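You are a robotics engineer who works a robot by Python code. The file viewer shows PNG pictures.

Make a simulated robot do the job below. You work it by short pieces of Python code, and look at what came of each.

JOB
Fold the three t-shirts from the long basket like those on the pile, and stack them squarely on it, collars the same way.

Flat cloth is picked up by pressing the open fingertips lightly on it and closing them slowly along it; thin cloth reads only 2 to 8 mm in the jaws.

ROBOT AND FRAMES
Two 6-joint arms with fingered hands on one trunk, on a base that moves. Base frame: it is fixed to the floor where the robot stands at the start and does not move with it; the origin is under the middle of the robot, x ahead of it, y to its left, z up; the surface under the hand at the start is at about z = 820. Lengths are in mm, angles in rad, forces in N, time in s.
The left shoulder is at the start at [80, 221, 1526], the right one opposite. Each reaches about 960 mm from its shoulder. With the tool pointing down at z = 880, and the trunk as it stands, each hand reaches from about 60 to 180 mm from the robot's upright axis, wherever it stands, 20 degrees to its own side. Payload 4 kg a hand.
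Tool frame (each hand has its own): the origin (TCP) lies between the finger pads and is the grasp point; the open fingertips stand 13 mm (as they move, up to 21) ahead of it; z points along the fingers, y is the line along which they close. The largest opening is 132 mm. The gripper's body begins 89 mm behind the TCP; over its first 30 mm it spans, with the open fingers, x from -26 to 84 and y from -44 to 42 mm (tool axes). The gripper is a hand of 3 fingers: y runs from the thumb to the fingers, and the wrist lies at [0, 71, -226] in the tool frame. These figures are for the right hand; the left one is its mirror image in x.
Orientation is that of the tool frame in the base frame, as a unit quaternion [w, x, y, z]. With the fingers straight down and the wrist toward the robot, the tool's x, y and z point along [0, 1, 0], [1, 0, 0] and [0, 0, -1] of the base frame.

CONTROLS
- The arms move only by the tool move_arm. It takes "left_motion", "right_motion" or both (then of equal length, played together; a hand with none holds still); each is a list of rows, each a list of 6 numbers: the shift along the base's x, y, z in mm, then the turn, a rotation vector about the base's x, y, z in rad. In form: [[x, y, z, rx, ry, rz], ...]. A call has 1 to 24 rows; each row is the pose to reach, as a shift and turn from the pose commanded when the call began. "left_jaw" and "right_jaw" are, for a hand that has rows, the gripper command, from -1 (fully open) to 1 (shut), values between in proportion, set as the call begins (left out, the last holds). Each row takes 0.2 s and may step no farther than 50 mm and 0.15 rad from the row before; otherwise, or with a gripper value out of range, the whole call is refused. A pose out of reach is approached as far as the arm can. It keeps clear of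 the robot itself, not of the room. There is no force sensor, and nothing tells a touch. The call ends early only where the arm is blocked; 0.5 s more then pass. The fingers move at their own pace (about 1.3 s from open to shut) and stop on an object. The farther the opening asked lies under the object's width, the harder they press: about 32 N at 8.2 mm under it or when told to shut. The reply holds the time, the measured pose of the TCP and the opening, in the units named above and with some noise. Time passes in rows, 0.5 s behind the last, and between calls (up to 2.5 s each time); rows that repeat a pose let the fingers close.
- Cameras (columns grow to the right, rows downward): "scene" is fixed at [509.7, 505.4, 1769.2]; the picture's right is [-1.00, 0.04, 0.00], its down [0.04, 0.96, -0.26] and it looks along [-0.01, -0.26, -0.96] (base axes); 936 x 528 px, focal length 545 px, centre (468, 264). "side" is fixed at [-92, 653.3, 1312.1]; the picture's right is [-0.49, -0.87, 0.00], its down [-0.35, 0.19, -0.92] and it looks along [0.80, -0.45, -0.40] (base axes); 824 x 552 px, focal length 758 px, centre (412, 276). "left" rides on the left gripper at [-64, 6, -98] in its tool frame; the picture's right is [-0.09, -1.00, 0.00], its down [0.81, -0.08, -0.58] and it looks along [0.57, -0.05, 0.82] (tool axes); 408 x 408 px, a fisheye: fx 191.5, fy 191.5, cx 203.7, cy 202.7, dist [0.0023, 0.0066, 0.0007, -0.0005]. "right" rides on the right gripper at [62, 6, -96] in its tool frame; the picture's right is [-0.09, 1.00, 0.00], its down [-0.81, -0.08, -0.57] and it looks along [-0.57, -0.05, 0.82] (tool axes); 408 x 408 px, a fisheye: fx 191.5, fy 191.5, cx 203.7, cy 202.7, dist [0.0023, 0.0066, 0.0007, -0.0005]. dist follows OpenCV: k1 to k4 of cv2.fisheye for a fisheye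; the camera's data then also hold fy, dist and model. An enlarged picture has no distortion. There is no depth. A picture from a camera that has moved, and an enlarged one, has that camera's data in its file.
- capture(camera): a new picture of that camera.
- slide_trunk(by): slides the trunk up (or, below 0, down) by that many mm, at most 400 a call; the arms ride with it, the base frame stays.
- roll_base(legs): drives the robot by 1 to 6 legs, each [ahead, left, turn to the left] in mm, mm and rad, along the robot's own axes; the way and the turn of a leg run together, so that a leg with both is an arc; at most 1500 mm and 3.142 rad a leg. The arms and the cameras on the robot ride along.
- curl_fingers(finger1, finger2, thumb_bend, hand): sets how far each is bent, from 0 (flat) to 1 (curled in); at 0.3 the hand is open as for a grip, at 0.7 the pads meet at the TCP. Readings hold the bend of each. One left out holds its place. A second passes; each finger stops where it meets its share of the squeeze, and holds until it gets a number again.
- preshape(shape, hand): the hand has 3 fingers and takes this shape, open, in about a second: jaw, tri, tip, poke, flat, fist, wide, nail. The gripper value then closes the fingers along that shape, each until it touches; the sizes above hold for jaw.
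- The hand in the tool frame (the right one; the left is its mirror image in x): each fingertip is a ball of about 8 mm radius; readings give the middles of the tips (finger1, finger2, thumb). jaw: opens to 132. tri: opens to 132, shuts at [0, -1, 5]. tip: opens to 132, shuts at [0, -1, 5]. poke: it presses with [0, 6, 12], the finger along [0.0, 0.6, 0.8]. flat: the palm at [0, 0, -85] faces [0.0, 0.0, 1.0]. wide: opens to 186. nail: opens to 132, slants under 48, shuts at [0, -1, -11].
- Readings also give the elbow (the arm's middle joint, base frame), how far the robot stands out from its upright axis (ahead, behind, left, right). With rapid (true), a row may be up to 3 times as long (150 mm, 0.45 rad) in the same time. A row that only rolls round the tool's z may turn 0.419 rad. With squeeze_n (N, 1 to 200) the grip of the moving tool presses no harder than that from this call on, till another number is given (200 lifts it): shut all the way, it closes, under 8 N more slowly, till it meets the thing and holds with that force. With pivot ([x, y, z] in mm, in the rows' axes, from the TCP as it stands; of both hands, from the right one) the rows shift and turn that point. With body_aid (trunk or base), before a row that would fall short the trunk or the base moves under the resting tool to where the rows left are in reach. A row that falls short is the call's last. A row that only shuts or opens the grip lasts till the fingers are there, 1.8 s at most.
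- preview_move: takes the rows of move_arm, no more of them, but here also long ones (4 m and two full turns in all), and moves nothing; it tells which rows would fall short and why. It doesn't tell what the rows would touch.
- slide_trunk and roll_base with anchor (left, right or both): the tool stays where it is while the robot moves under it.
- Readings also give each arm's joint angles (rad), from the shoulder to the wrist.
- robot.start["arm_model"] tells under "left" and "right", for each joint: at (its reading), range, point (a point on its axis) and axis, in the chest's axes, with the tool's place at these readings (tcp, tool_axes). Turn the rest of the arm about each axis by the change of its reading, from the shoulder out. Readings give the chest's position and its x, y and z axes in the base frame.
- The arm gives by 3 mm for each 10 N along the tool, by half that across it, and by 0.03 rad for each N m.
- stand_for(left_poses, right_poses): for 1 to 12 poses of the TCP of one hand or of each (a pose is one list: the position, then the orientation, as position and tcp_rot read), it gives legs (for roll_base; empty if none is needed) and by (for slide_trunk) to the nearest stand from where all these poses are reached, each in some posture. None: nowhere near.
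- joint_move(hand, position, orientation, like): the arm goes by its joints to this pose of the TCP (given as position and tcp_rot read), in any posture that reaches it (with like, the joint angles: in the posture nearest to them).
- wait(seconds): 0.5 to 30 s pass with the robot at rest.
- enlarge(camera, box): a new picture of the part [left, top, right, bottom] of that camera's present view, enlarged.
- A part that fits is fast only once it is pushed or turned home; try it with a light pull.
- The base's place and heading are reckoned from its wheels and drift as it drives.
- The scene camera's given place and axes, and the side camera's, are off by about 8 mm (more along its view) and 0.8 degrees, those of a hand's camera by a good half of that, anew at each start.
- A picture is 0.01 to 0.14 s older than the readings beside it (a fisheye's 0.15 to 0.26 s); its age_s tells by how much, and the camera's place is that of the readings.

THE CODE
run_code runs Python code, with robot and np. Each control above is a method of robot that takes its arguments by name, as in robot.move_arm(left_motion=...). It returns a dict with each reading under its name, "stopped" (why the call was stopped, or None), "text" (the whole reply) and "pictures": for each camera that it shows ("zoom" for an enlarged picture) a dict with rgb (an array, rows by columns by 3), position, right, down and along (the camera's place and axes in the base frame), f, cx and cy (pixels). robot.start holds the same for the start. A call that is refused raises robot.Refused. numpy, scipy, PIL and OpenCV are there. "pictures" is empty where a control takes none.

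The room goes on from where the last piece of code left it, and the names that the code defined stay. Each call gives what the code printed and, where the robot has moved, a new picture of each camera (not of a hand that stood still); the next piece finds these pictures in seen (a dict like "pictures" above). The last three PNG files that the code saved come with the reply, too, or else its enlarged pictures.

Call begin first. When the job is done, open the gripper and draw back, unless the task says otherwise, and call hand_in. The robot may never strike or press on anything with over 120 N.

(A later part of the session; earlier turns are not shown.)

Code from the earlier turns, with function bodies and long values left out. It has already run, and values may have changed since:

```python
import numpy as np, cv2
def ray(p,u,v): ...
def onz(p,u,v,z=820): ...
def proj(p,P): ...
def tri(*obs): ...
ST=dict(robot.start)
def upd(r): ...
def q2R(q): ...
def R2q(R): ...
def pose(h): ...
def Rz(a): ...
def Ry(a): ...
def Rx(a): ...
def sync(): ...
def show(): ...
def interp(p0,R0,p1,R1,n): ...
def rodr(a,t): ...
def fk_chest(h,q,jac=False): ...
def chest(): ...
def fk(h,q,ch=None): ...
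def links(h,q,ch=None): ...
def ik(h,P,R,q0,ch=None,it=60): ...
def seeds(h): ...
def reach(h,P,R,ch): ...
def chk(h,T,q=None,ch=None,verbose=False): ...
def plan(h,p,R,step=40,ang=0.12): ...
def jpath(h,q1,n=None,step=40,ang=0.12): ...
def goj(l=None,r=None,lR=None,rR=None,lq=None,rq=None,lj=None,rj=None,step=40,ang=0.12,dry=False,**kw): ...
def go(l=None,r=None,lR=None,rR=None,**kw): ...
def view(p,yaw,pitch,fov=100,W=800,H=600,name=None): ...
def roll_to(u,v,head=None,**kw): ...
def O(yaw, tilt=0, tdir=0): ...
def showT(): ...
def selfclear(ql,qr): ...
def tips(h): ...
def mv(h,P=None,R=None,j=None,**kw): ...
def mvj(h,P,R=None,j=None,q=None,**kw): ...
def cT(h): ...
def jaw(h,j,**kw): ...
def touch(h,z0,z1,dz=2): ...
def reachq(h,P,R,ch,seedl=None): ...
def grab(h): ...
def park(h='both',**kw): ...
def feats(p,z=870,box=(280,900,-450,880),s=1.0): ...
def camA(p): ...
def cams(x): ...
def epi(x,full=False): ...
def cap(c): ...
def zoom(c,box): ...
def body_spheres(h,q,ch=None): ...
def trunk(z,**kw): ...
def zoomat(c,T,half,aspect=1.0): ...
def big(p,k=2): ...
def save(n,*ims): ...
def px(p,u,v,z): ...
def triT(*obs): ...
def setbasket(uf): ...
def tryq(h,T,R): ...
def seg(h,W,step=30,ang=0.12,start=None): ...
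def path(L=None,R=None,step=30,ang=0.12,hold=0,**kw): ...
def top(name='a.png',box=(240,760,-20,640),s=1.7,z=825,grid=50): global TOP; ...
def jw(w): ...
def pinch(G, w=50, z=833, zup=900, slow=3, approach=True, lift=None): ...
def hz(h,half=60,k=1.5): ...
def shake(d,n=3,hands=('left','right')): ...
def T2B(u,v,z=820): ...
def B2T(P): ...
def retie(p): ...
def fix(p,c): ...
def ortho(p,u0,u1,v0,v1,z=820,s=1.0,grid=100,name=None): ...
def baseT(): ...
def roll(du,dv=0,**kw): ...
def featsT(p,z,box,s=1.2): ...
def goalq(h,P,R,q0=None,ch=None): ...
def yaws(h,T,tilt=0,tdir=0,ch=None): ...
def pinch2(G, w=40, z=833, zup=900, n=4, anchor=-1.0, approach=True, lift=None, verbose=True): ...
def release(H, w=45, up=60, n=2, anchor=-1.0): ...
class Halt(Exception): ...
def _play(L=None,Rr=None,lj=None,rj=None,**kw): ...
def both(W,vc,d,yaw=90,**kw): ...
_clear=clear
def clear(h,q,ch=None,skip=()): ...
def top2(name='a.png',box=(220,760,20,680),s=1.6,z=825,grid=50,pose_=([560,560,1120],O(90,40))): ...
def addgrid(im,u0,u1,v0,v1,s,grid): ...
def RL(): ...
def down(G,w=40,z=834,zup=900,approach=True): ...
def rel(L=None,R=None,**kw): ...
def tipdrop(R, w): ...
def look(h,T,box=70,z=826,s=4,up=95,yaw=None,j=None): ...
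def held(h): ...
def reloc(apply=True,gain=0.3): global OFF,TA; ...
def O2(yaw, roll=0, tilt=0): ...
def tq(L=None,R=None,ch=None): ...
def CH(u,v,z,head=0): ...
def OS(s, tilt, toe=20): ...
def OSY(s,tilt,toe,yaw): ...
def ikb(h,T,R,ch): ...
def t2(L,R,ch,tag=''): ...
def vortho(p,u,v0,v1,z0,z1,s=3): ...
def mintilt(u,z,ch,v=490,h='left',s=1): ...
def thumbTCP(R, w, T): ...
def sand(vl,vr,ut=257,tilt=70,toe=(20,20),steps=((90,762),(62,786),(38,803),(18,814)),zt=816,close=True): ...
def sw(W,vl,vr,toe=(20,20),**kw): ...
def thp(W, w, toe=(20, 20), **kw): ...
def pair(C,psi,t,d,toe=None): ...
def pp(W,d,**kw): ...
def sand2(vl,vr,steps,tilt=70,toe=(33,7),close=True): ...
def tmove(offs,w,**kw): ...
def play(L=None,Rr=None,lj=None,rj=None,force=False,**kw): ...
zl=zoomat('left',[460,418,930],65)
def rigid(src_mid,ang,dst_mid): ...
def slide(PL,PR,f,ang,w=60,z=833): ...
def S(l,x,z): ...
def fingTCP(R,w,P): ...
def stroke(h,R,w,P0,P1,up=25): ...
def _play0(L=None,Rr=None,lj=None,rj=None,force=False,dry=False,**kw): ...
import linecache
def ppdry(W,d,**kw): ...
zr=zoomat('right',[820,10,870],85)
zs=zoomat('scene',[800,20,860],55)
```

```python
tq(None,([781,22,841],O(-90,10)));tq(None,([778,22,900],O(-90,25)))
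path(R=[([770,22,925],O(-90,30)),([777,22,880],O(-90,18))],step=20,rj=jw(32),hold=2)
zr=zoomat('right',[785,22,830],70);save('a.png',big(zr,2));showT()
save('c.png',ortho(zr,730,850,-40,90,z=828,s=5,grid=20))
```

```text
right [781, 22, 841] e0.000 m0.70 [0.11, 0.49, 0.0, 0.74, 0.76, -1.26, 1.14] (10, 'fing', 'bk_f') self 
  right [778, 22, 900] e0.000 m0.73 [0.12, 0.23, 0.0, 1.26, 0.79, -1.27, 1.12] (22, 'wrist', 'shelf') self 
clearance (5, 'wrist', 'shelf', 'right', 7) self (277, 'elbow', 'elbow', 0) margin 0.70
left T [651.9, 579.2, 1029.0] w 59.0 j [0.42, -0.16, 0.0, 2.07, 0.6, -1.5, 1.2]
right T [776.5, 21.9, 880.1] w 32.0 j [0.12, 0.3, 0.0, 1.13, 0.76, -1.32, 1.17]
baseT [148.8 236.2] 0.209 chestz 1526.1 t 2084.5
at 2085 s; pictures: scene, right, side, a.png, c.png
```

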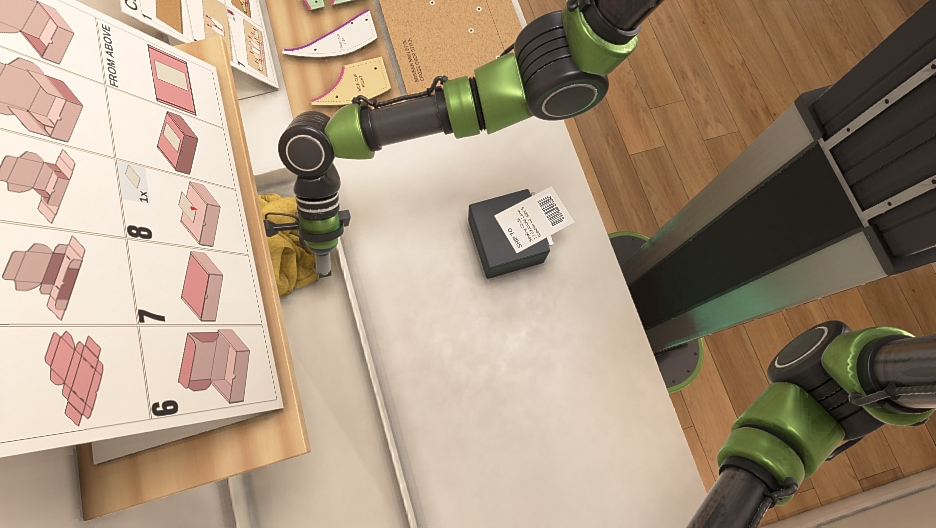

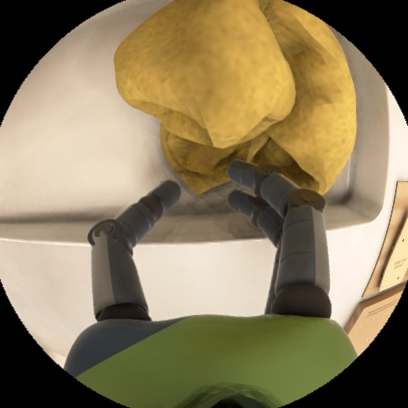

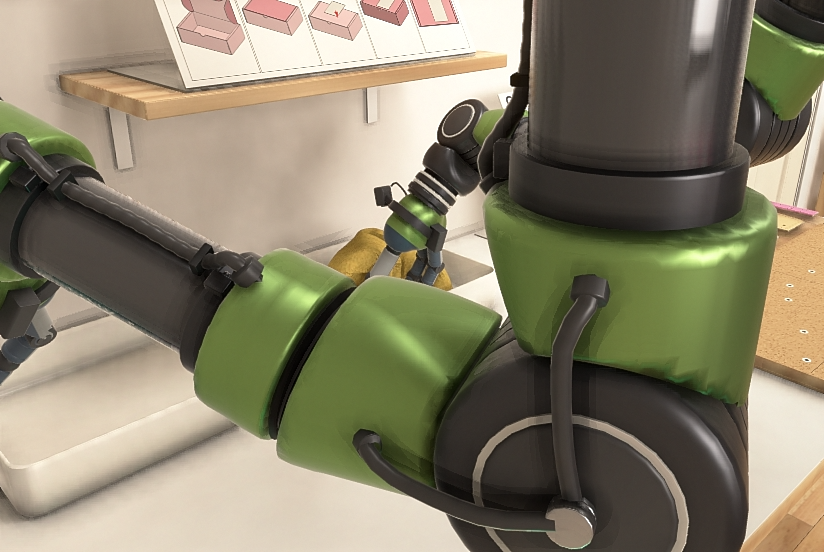

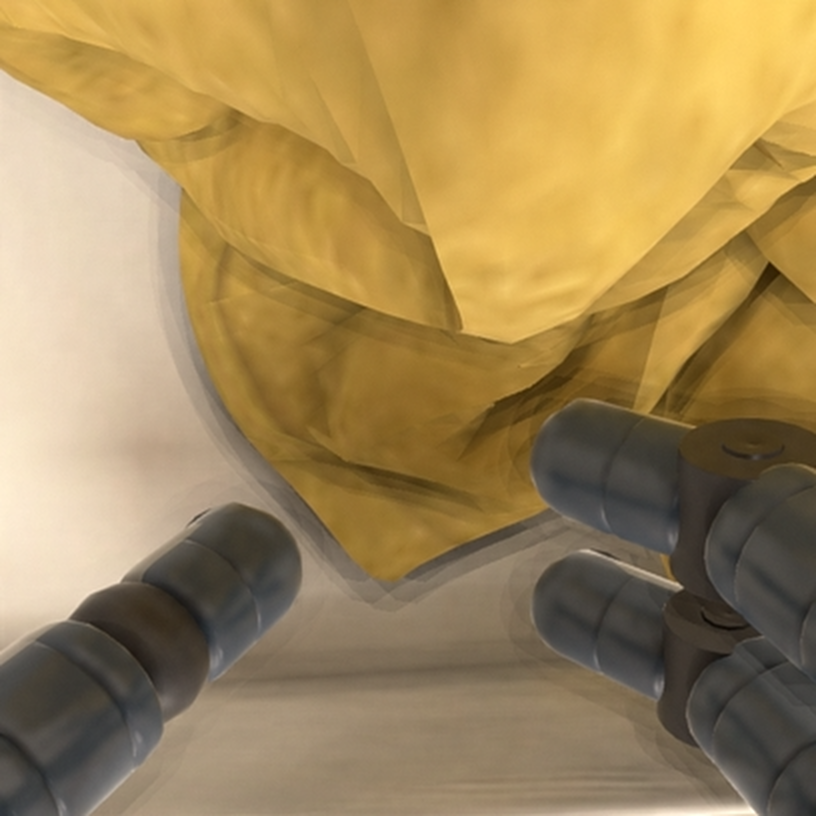

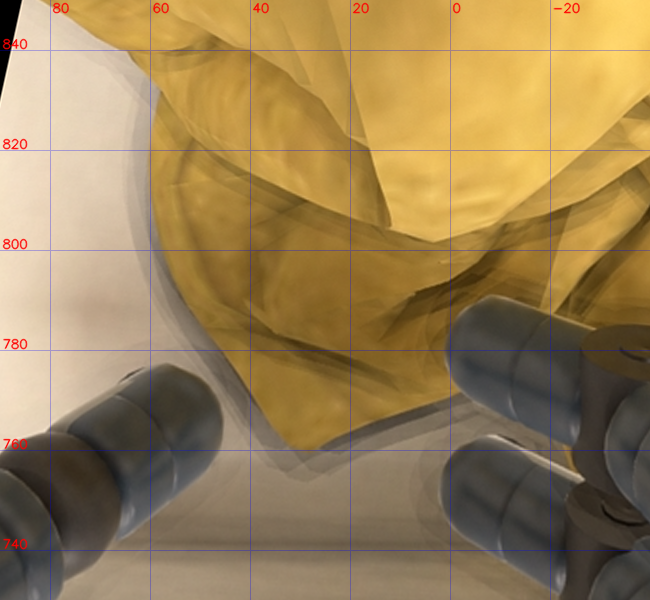

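```python
pinch2({'right':(781,28,O(-90,11))},w=34,z=838,anchor=0,approach=False,lift=22)
print(held('right'))
save('a.png',big(cap('right'),2))
```

```text
clearance (0, 'wrist', 'shelf', 'right', 0) self (330, 'elbow', 'elbow', 0) margin 0.70
clearance (7, 'wrist', 'shelf', 'right', 0) self (343, 'elbow', 'elbow', 0) margin 0.72
right down [783.   29.1 840.1] tipz [828.9 824.7 828.6]
clearance (8, 'fing', 'bk_f', 'right', 0) self (348, 'elbow', 'elbow', 0) margin 0.71
clearance (8, 'fing', 'bk_f', 'right', 0) self (348, 'elbow', 'elbow', 0) margin 0.72
clearance (8, 'fing', 'bk_f', 'right', 0) self (348, 'elbow', 'elbow', 0) margin 0.71
clearance (8, 'fing', 'bk_f', 'right', 0) self (348, 'elbow', 'elbow', 0) margin 0.72
clearance (-4, 'wrist', 'shelf', 'right', 2) self (340, 'elbow', 'elbow', 2) margin 0.70
Traceback (most recent call last):
  File "code47", line 28, in pinch2
    path(W.get('left'),W.get('right'),step=10)
    ~~~~^^^^^^^^^^^^^^^^^^^^^^^^^^^^^^^^^^^^^^
  File "code34", line 15, in path
    return play(T.get('left'),T.get('right'),**kw)
  File "code137", line 13, in play
    return _play0(L,Rr,lj,rj,force=force,**kw)
  File "code217", line 23, in _play0
    if (w[0]<0 or sw_[0]<-15 or (w[2]=='printer' and w[0]<12)) and not force: raise Exception('collision')
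                                                                              ^^^^^^^^^^^^^^^^^^^^^^^^^^^^
Exception: collision
at 2091 s; pictures: scene, right, side
```

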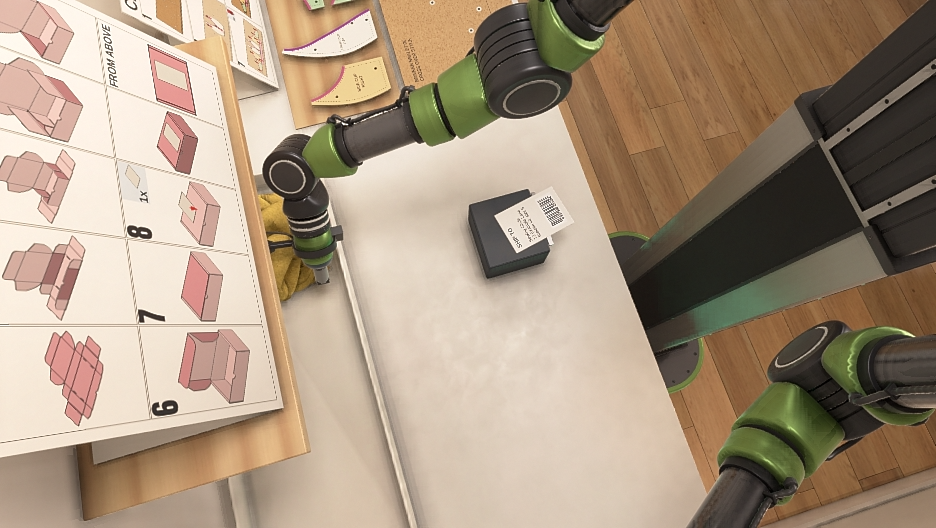

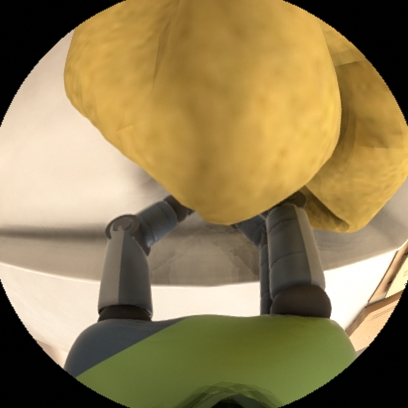

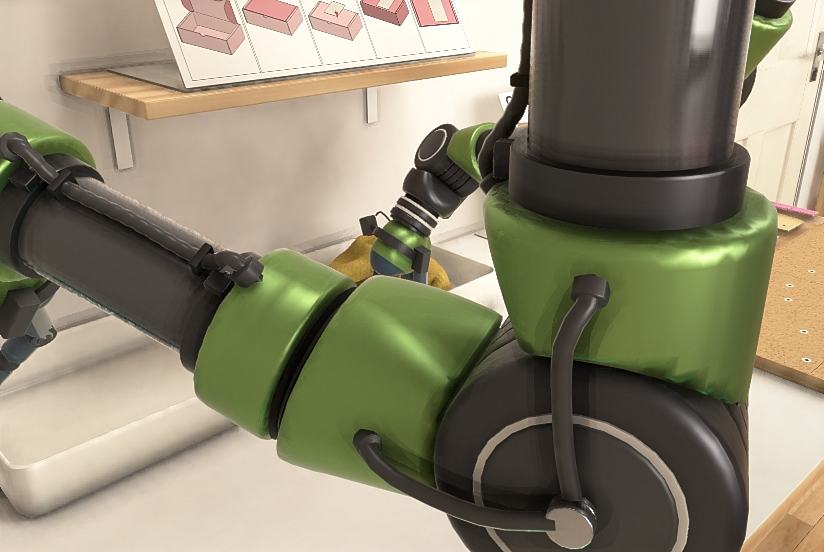

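```python
print(held('right'),ST['right_grip_width'])
path(R=[([779,29,856],O(-90,19)),([778,35,890],O(-90,30)),([790,90,940],O(-90,43))],step=12,hold=1)
print(held('right'));save('a.png',big(cap('right'),2))
```

```text
10.0 7.1
clearance (8, 'fing', 'bk_f', 'right', 0) self (279, 'elbow', 'elbow', 11) margin 0.77
8.9
at 2097 s; pictures: scene, right, side, a.png
```

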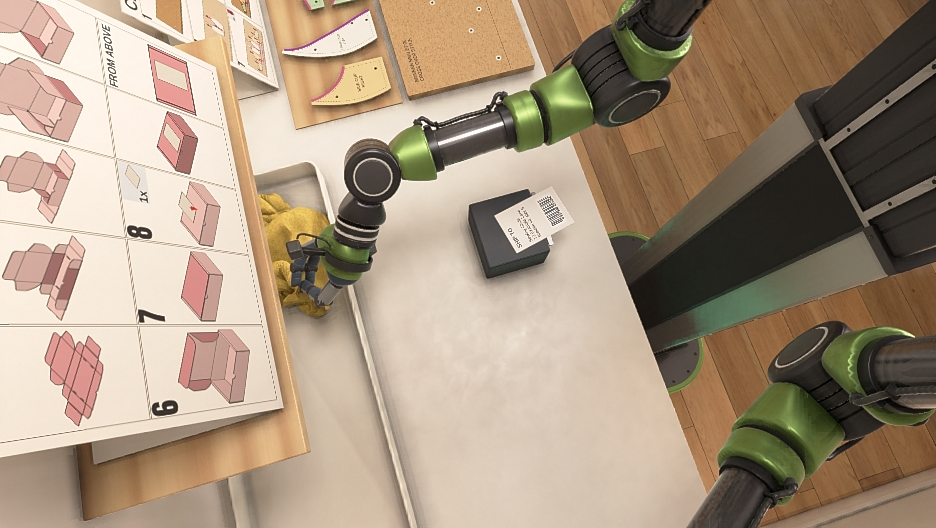

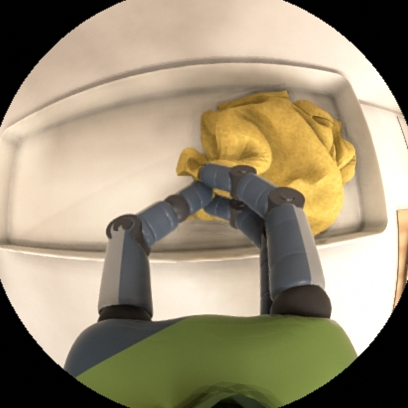

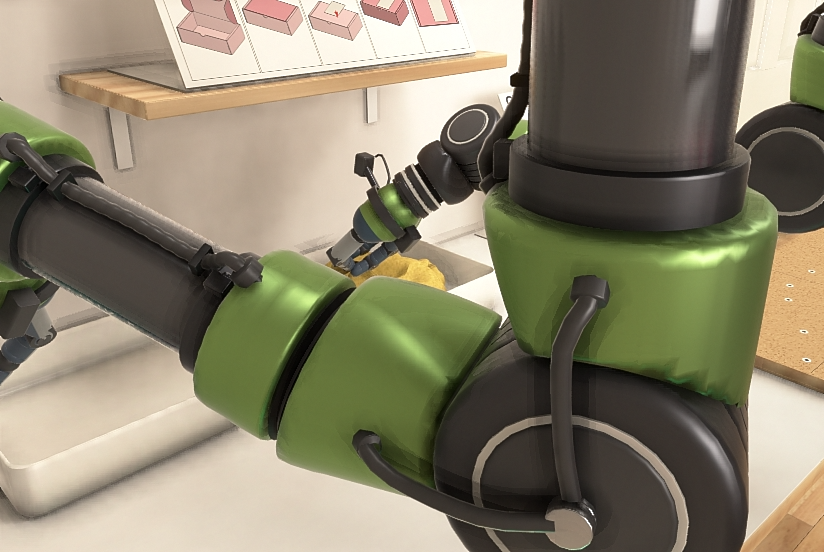

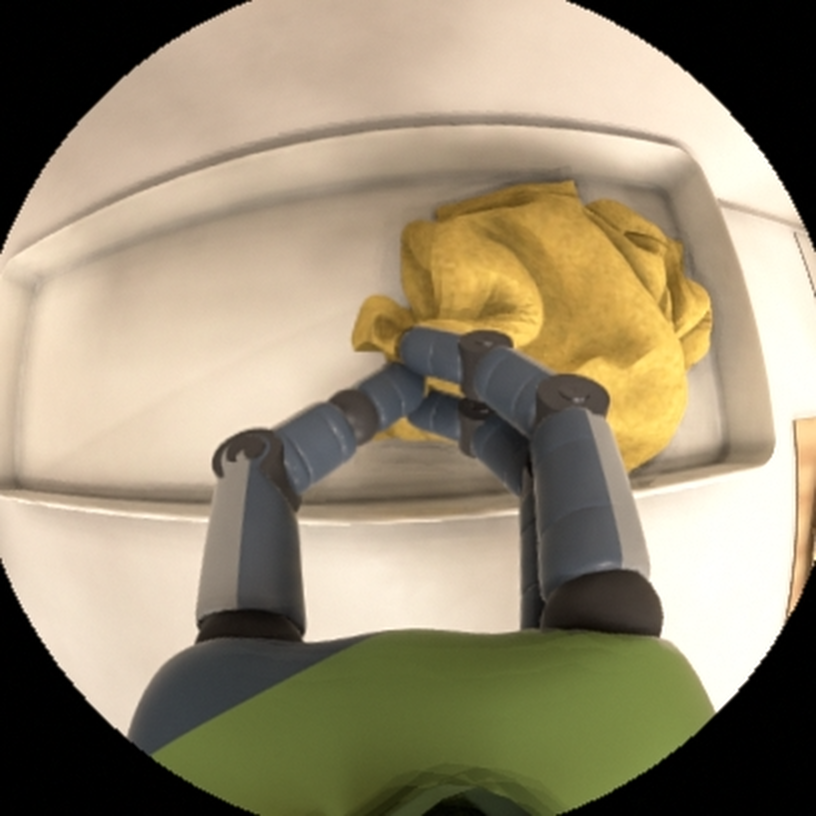

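```python
path(R=[([820,170,960],O(-90,45))],step=22)
roll(0,130);showT()
path(R=[([815,440,985],O(-90,48))],step=22)
print(held('right'))
path(R=[([790,450,1150],O(-90,60)),([760,450,1280],O(-90,72))],step=22)
trunk(1578)
print(held('right'));showT()
```

```text
left T [653.0, 707.2, 1029.3] w 59.0 j [0.42, -0.16, 0.0, 2.07, 0.6, -1.5, 1.2]
right T [825.6, 297.4, 963.3] w 6.6 j [-0.21, 0.17, 0.0, 1.39, 0.78, -0.84, 1.16]
baseT [149.3 358.7] 0.211 chestz 1527.6 t 2100.8
8.9
8.9
left T [653.2, 707.9, 1081.6] w 59.0 j [0.42, -0.16, 0.0, 2.06, 0.6, -1.5, 1.19]
right T [758.7, 448.3, 1329.4] w 6.5 j [-0.66, 0.17, 0.0, 2.07, 0.1, -0.91, 1.7]
baseT [149.3 358.7] 0.211 chestz 1580.1 t 2108.3
at 2108 s; pictures: scene, right, left, side
```

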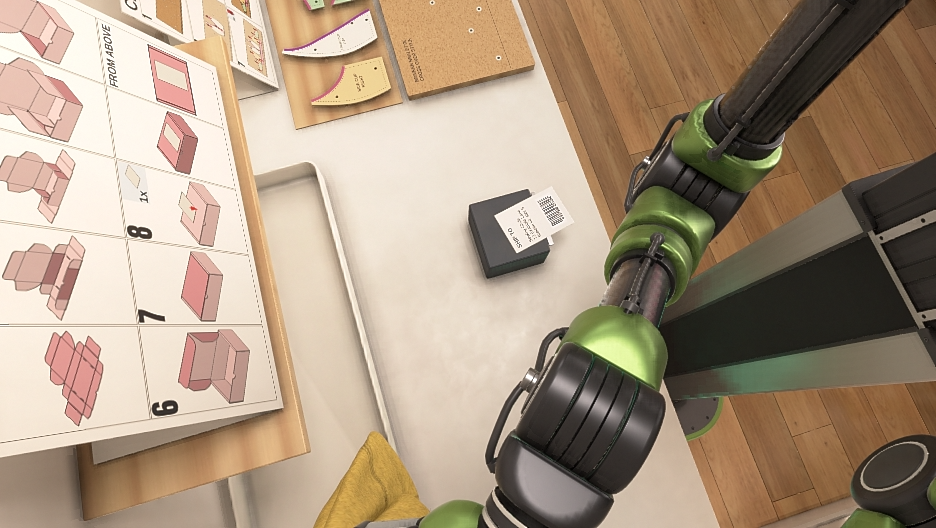

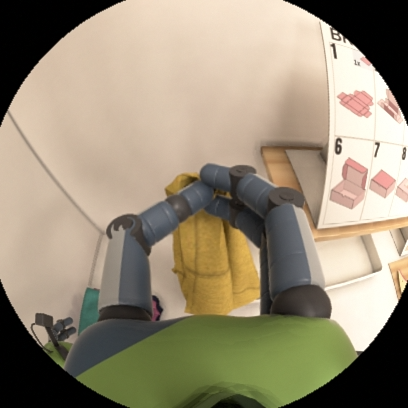

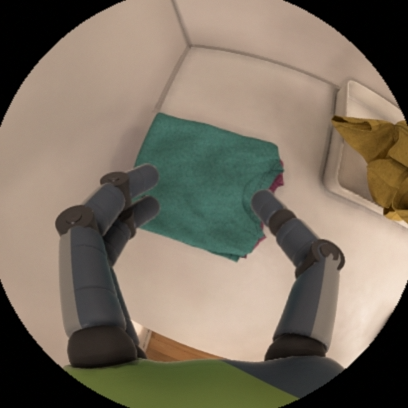

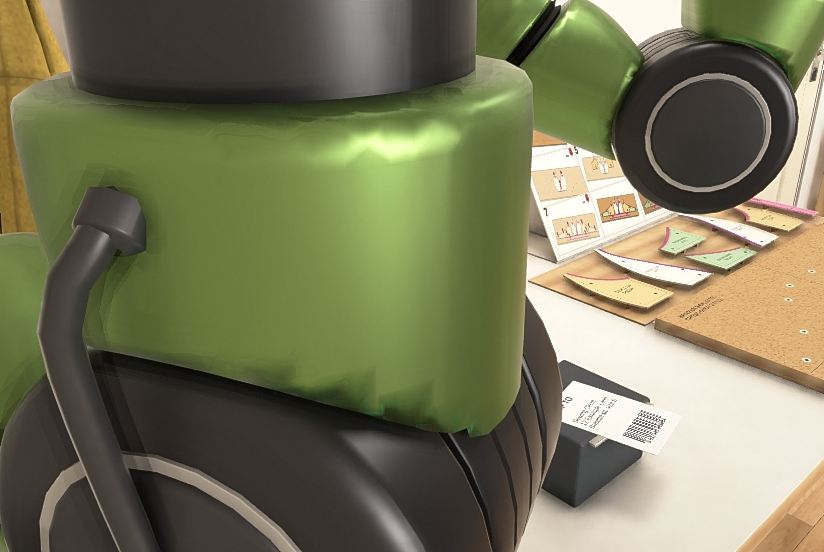

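```python
tq(None,([760,430,1490],O(-90,88)));tq(None,([740,420,1470],O(-90,84)))
path(R=[([770,430,1420],O(-90,82)),([760,420,1490],O(-90,88))],step=22,hold=3)
save('b.png',big(zoomat('left',[770,430,900],90),2))
showT();print(held('right'))
```

```text
right [760, 430, 1490] e0.000 m0.35 [-0.63, 0.32, 0.0, 2.22, 0.09, -1.0, 1.54] (47, 'knuckle', 'shelf') self 
  right [740, 420, 1470] e0.000 m0.28 [-0.64, 0.27, 0.0, 2.28, 0.08, -1.07, 1.59] (55, 'tip', 'shelf') self 
left T [653.3, 707.8, 1082.0] w 59.0 j [0.42, -0.16, 0.0, 2.07, 0.6, -1.5, 1.19]
right T [760.1, 420.3, 1490.8] w 6.5 j [-0.62, 0.31, 0.0, 2.26, 0.11, -1.03, 1.54]
baseT [149.3 358.7] 0.211 chestz 1579.8 t 2113.4
8.9
at 2114 s; pictures: scene, right, side, b.png
```

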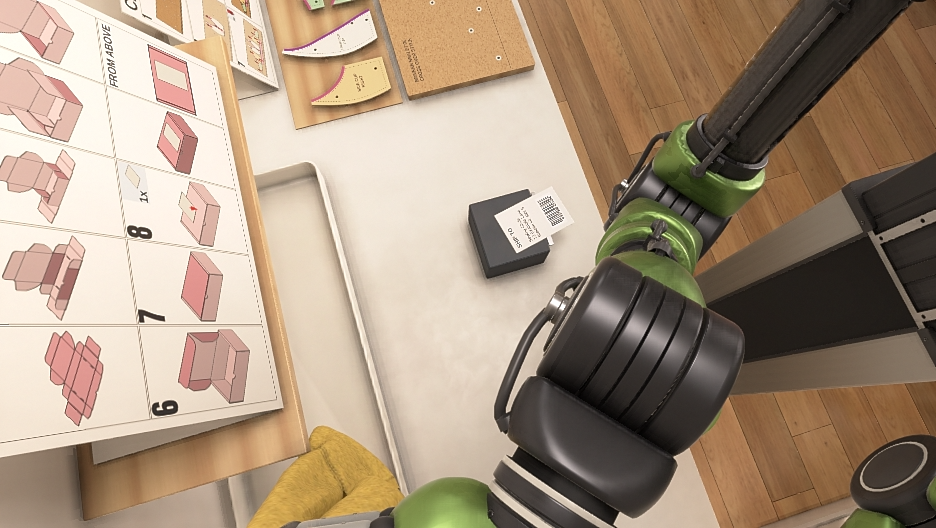

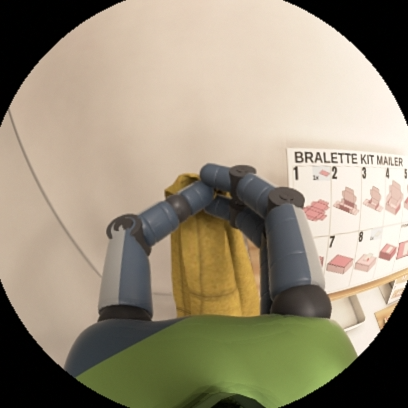

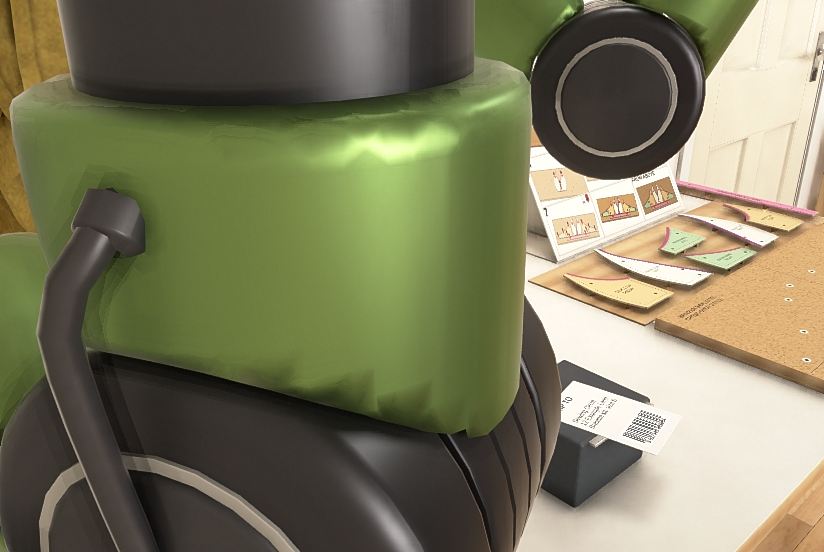

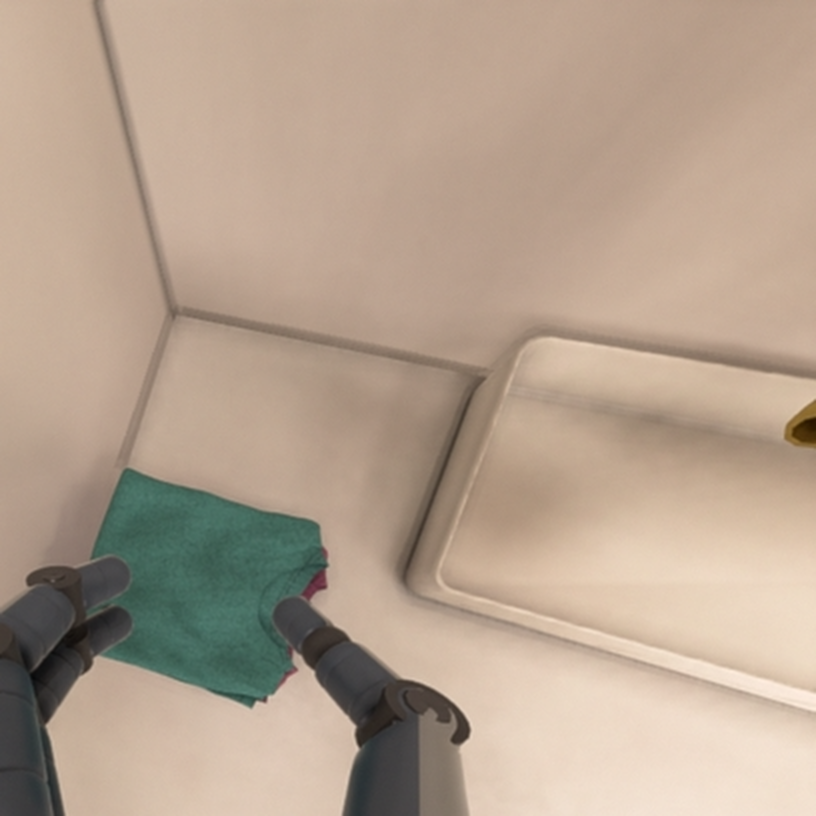

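```python
roll(-260,45)
mv('right',[480,390,1440],O(-90,82),step=22,hold=2)
shake([0,0,-40],2,hands=('right',));upd(robot.wait(seconds=1.5))
mvj('left',[300,620,1090],Rz(-45)*O(90,78),j=jw(50))
upd(robot.wait(seconds=1));showT();print(held('right'))
zl=zoomat('left',[485,390,1130],125);zs=zoomat('side',[485,390,1100],270)
save('a.png',big(zl,2));save('b.png',zs['rgb'])
```

```text
Traceback (most recent call last):
  File "code261", line 4, in <module>
    mvj('left',[300,620,1090],Rz(-45)*O(90,78),j=jw(50))
    ~~~^^^^^^^^^^^^^^^^^^^^^^^^^^^^^^^^^^^^^^^^^^^^^^^^^
  File "code19", line 9, in mvj
    return goj(l=T2B(*P),lR=R,lj=j,lq=q,**kw) if h=='left' else goj(r=T2B(*P),rR=R,rj=j,rq=q,**kw)
           ~~~^^^^^^^^^^^^^^^^^^^^^^^^^^^^^^^
  File "code7", line 8, in goj
    if e>5e-3: raise Exception(f'{h} unreachable {e} {q}')
               ^^^^^^^^^^^^^^^^^^^^^^^^^^^^^^^^^^^^^^^^^^^
Exception: left unreachable 0.2726988985846547 [ 0.77 -0.21  0.    1.7   1.3  -2.01 -0.09]
at 2124 s; pictures: scene, right, left, side
```

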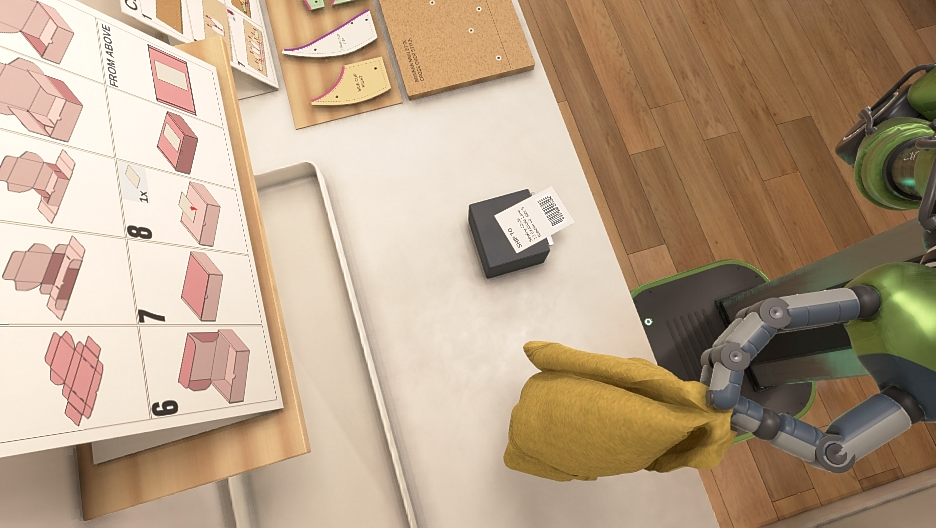

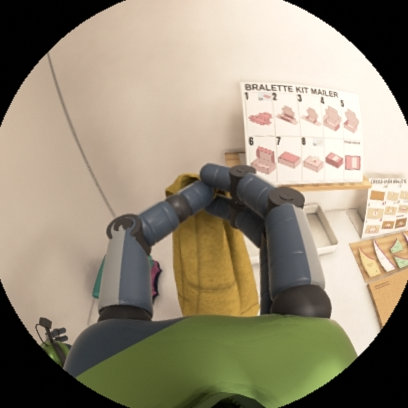

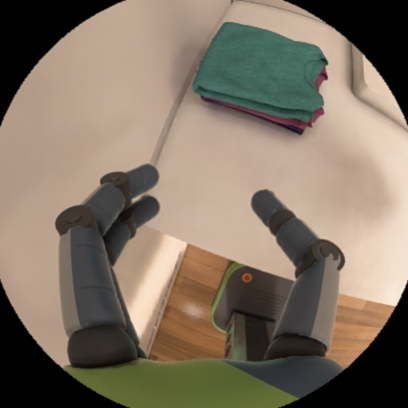

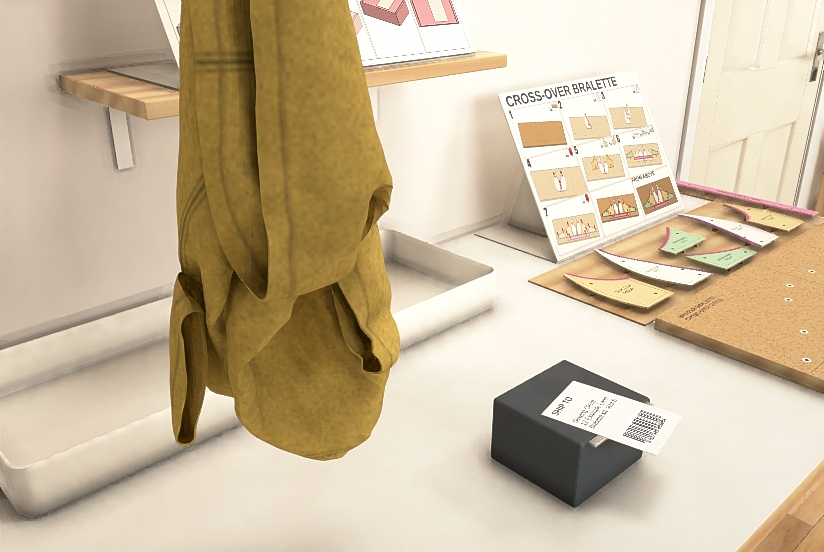

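```python
for T,R in [([330,560,1060],Rz(-35)*O(90,78)),([300,520,1080],Rz(-25)*O(90,80))]: tq((T,R))
mvj('left',[310,530,1070],Rz(-28)*O(90,80),j=jw(70))
upd(robot.wait(seconds=1));showT();print(held('right'))
zl=zoomat('left',[485,390,1130],110);zs=zoomat('side',[485,390,1100],200)
save('a.png',big(zl,2));save('b.png',zs['rgb'])
```

```text
left [330, 560, 1060] e0.000 m0.22 [0.51, -0.32, 0.0, 1.69, 1.36, -1.78, -0.1] (99, 'wrist', 'lwall') self 
  left [300, 520, 1080] e0.000 m0.57 [0.33, -0.54, 0.0, 1.87, 1.47, -1.44, -0.11] (-9, 'elbow', 'column') self 
Traceback (most recent call last):
  File "code19", line 9, in mvj
    return goj(l=T2B(*P),lR=R,lj=j,lq=q,**kw) if h=='left' else goj(r=T2B(*P),rR=R,rj=j,rq=q,**kw)
           ~~~^^^^^^^^^^^^^^^^^^^^^^^^^^^^^^^
  File "code7", line 15, in goj
    return play(T.get('left'),T.get('right'),lj,rj,**kw)
  File "code137", line 13, in play
    return _play0(L,Rr,lj,rj,force=force,**kw)
  File "code217", line 24, in _play0
    return _play(L,Rr,lj,rj,**kw)
Halt: preview (chunk 0): left hand would fall short: row 11, 12 (row 11: the arm would meet the robot's body; short by 12.0 mm and 0.07 rad; the last pose is in reach with the trunk moved by -700.0 mm; with body_aid the robot looks for a place from which the rows are in reach)
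left fingertips at the last pose, as now bent (base frame): [[184.0, 600.0, 1
at 2127 s; pictures: scene, side
```

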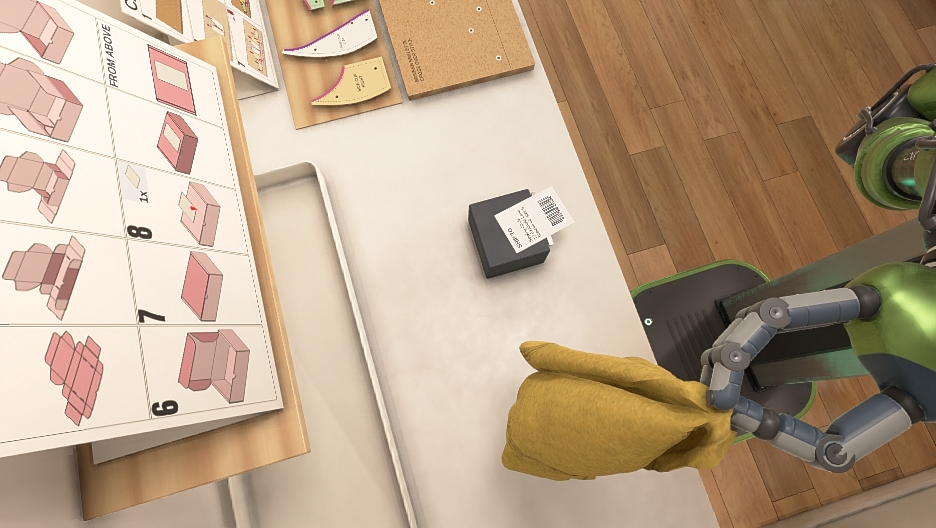

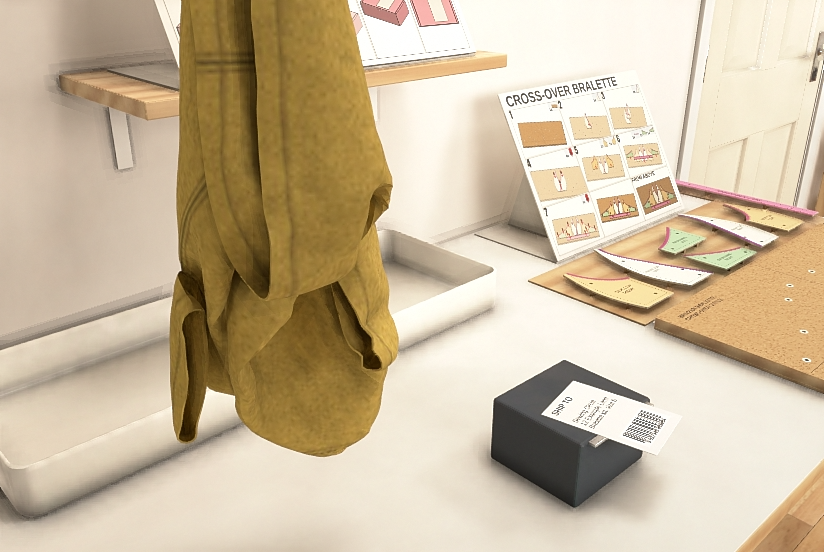

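```python
mvj('left',[340,565,1050],Rz(-33)*O(90,78),j=jw(70))
upd(robot.wait(seconds=1));showT();print(held('right'))
zl=zoomat('left',[485,400,1130],110);zs=zoomat('side',[485,400,1090],170)
save('a.png',big(zl,2));save('b.png',zs['rgb'])
```

```text
left T [341.0, 564.7, 1049.0] w 69.7 j [0.5, -0.32, 0.0, 1.66, 1.37, -1.73, -0.13]
right T [476.3, 390.1, 1440.2] w 6.5 j [-0.46, 0.13, 0.0, 2.41, 0.28, -1.1, 1.5]
baseT [-107.   409.3] 0.211 chestz 1578.5 t 2131.0
8.9
at 2131 s; pictures: scene, left, side, a.png, b.png
```

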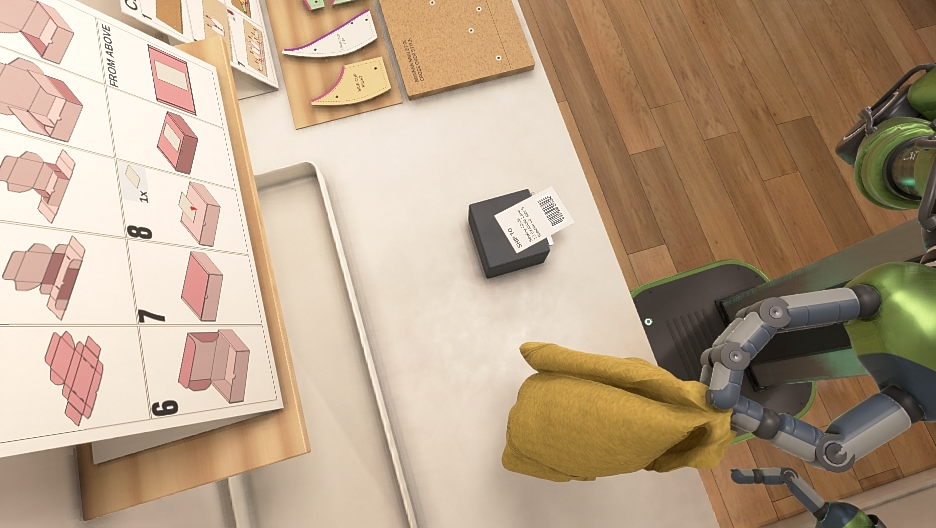

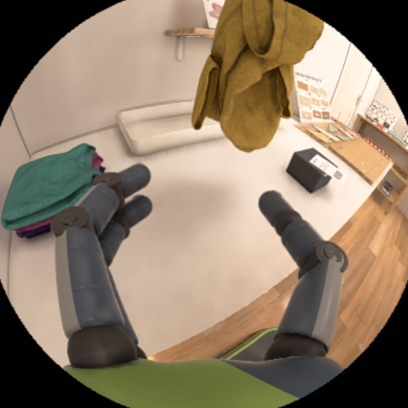

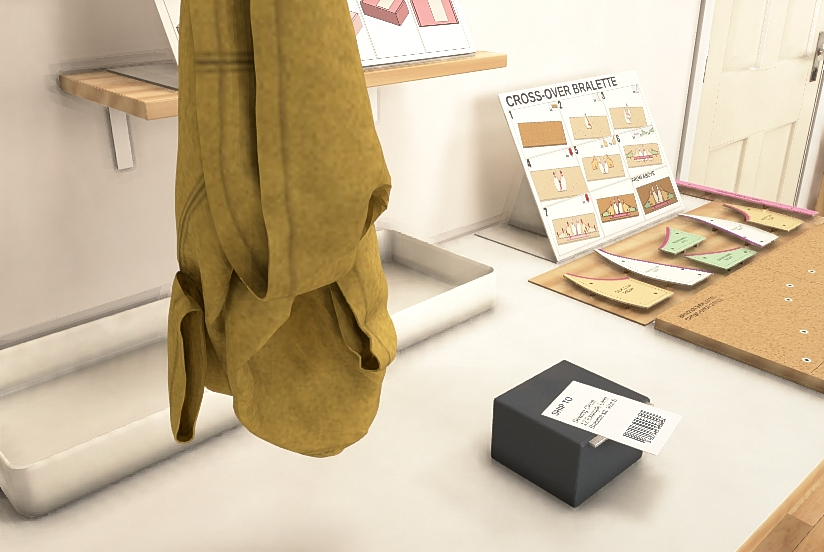

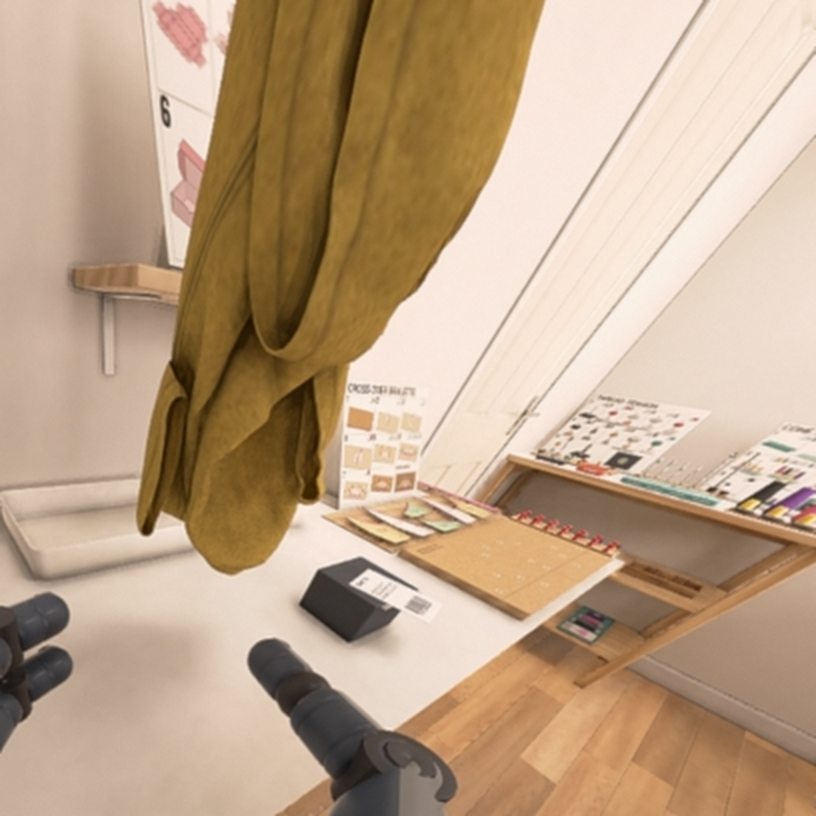

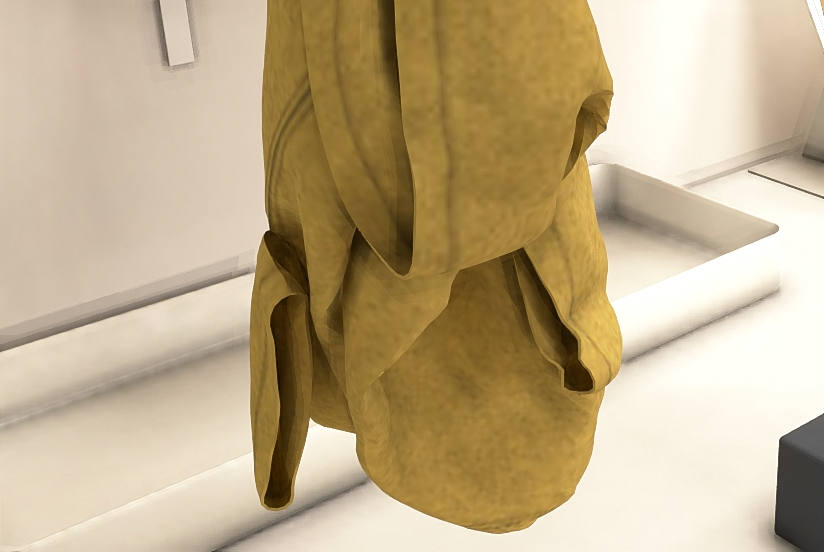

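```python
from scipy.spatial.transform import Rotation as Rot
def camview(h,T,R,target):
    cp=np.array([-64,6,-98.]) if h=='left' else np.array([62,6,-96.]);al=np.array([0.57,-0.05,0.82]) if h=='left' else np.array([-0.57,-0.05,0.82])
    c=T2B(*T)+R.apply(cp);d=T2B(*target)-c;return np.round(B2T(c)),round(float(np.degrees(np.arccos(d@R.apply(al)/np.linalg.norm(d)/np.linalg.norm(al)))))
tgt=[500,390,1015]
for T in([560,540,960],[600,520,950],[520,520,930],[620,480,940]):
  for yaw in(0,-45,45):
    for t in(50,70):
      for td in(-20,-50):
        R=Rz(td)*O(yaw,t);q,e,m=goalq('left',T2B(*T),R)
        if e<3e-3 and m>0.08:
            c,a=camview('left',T,R,tgt)
            if a<52: print(T,yaw,t,td,c,a,round(m,2),_clear('left',q))
```

```text
[520, 520, 930] -45 50 -50 [417. 566. 962.] 51 1.18 (119, 'cam', 'table')
[520, 520, 930] -45 70 -50 [414. 569. 925.] 44 1.08 (81, 'cam', 'table')
at 2131 s; pictures: none, as the robot has not moved
```

```python
roll(-240,0);upd(robot.wait(seconds=1.5));showT()
save('a.png',zoomat('scene',[250,390,1040],60)['rgb'])
mvj('left',[230,520,930],Rz(-50)*O(-45,70)) if False else None
save('b.png',zoomat('side',[245,390,1060],200)['rgb'])
```

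```text
left T [104.5, 567.1, 1051.3] w 69.7 j [0.5, -0.32, 0.0, 1.66, 1.37, -1.73, -0.13]
right T [241.3, 393.9, 1440.9] w 6.5 j [-0.46, 0.13, 0.0, 2.41, 0.29, -1.1, 1.5]
baseT [-341.3  412.3] 0.212 chestz 1579.7 t 2135.2
at 2136 s; pictures: scene, right, left, side, a.png, b.png
```

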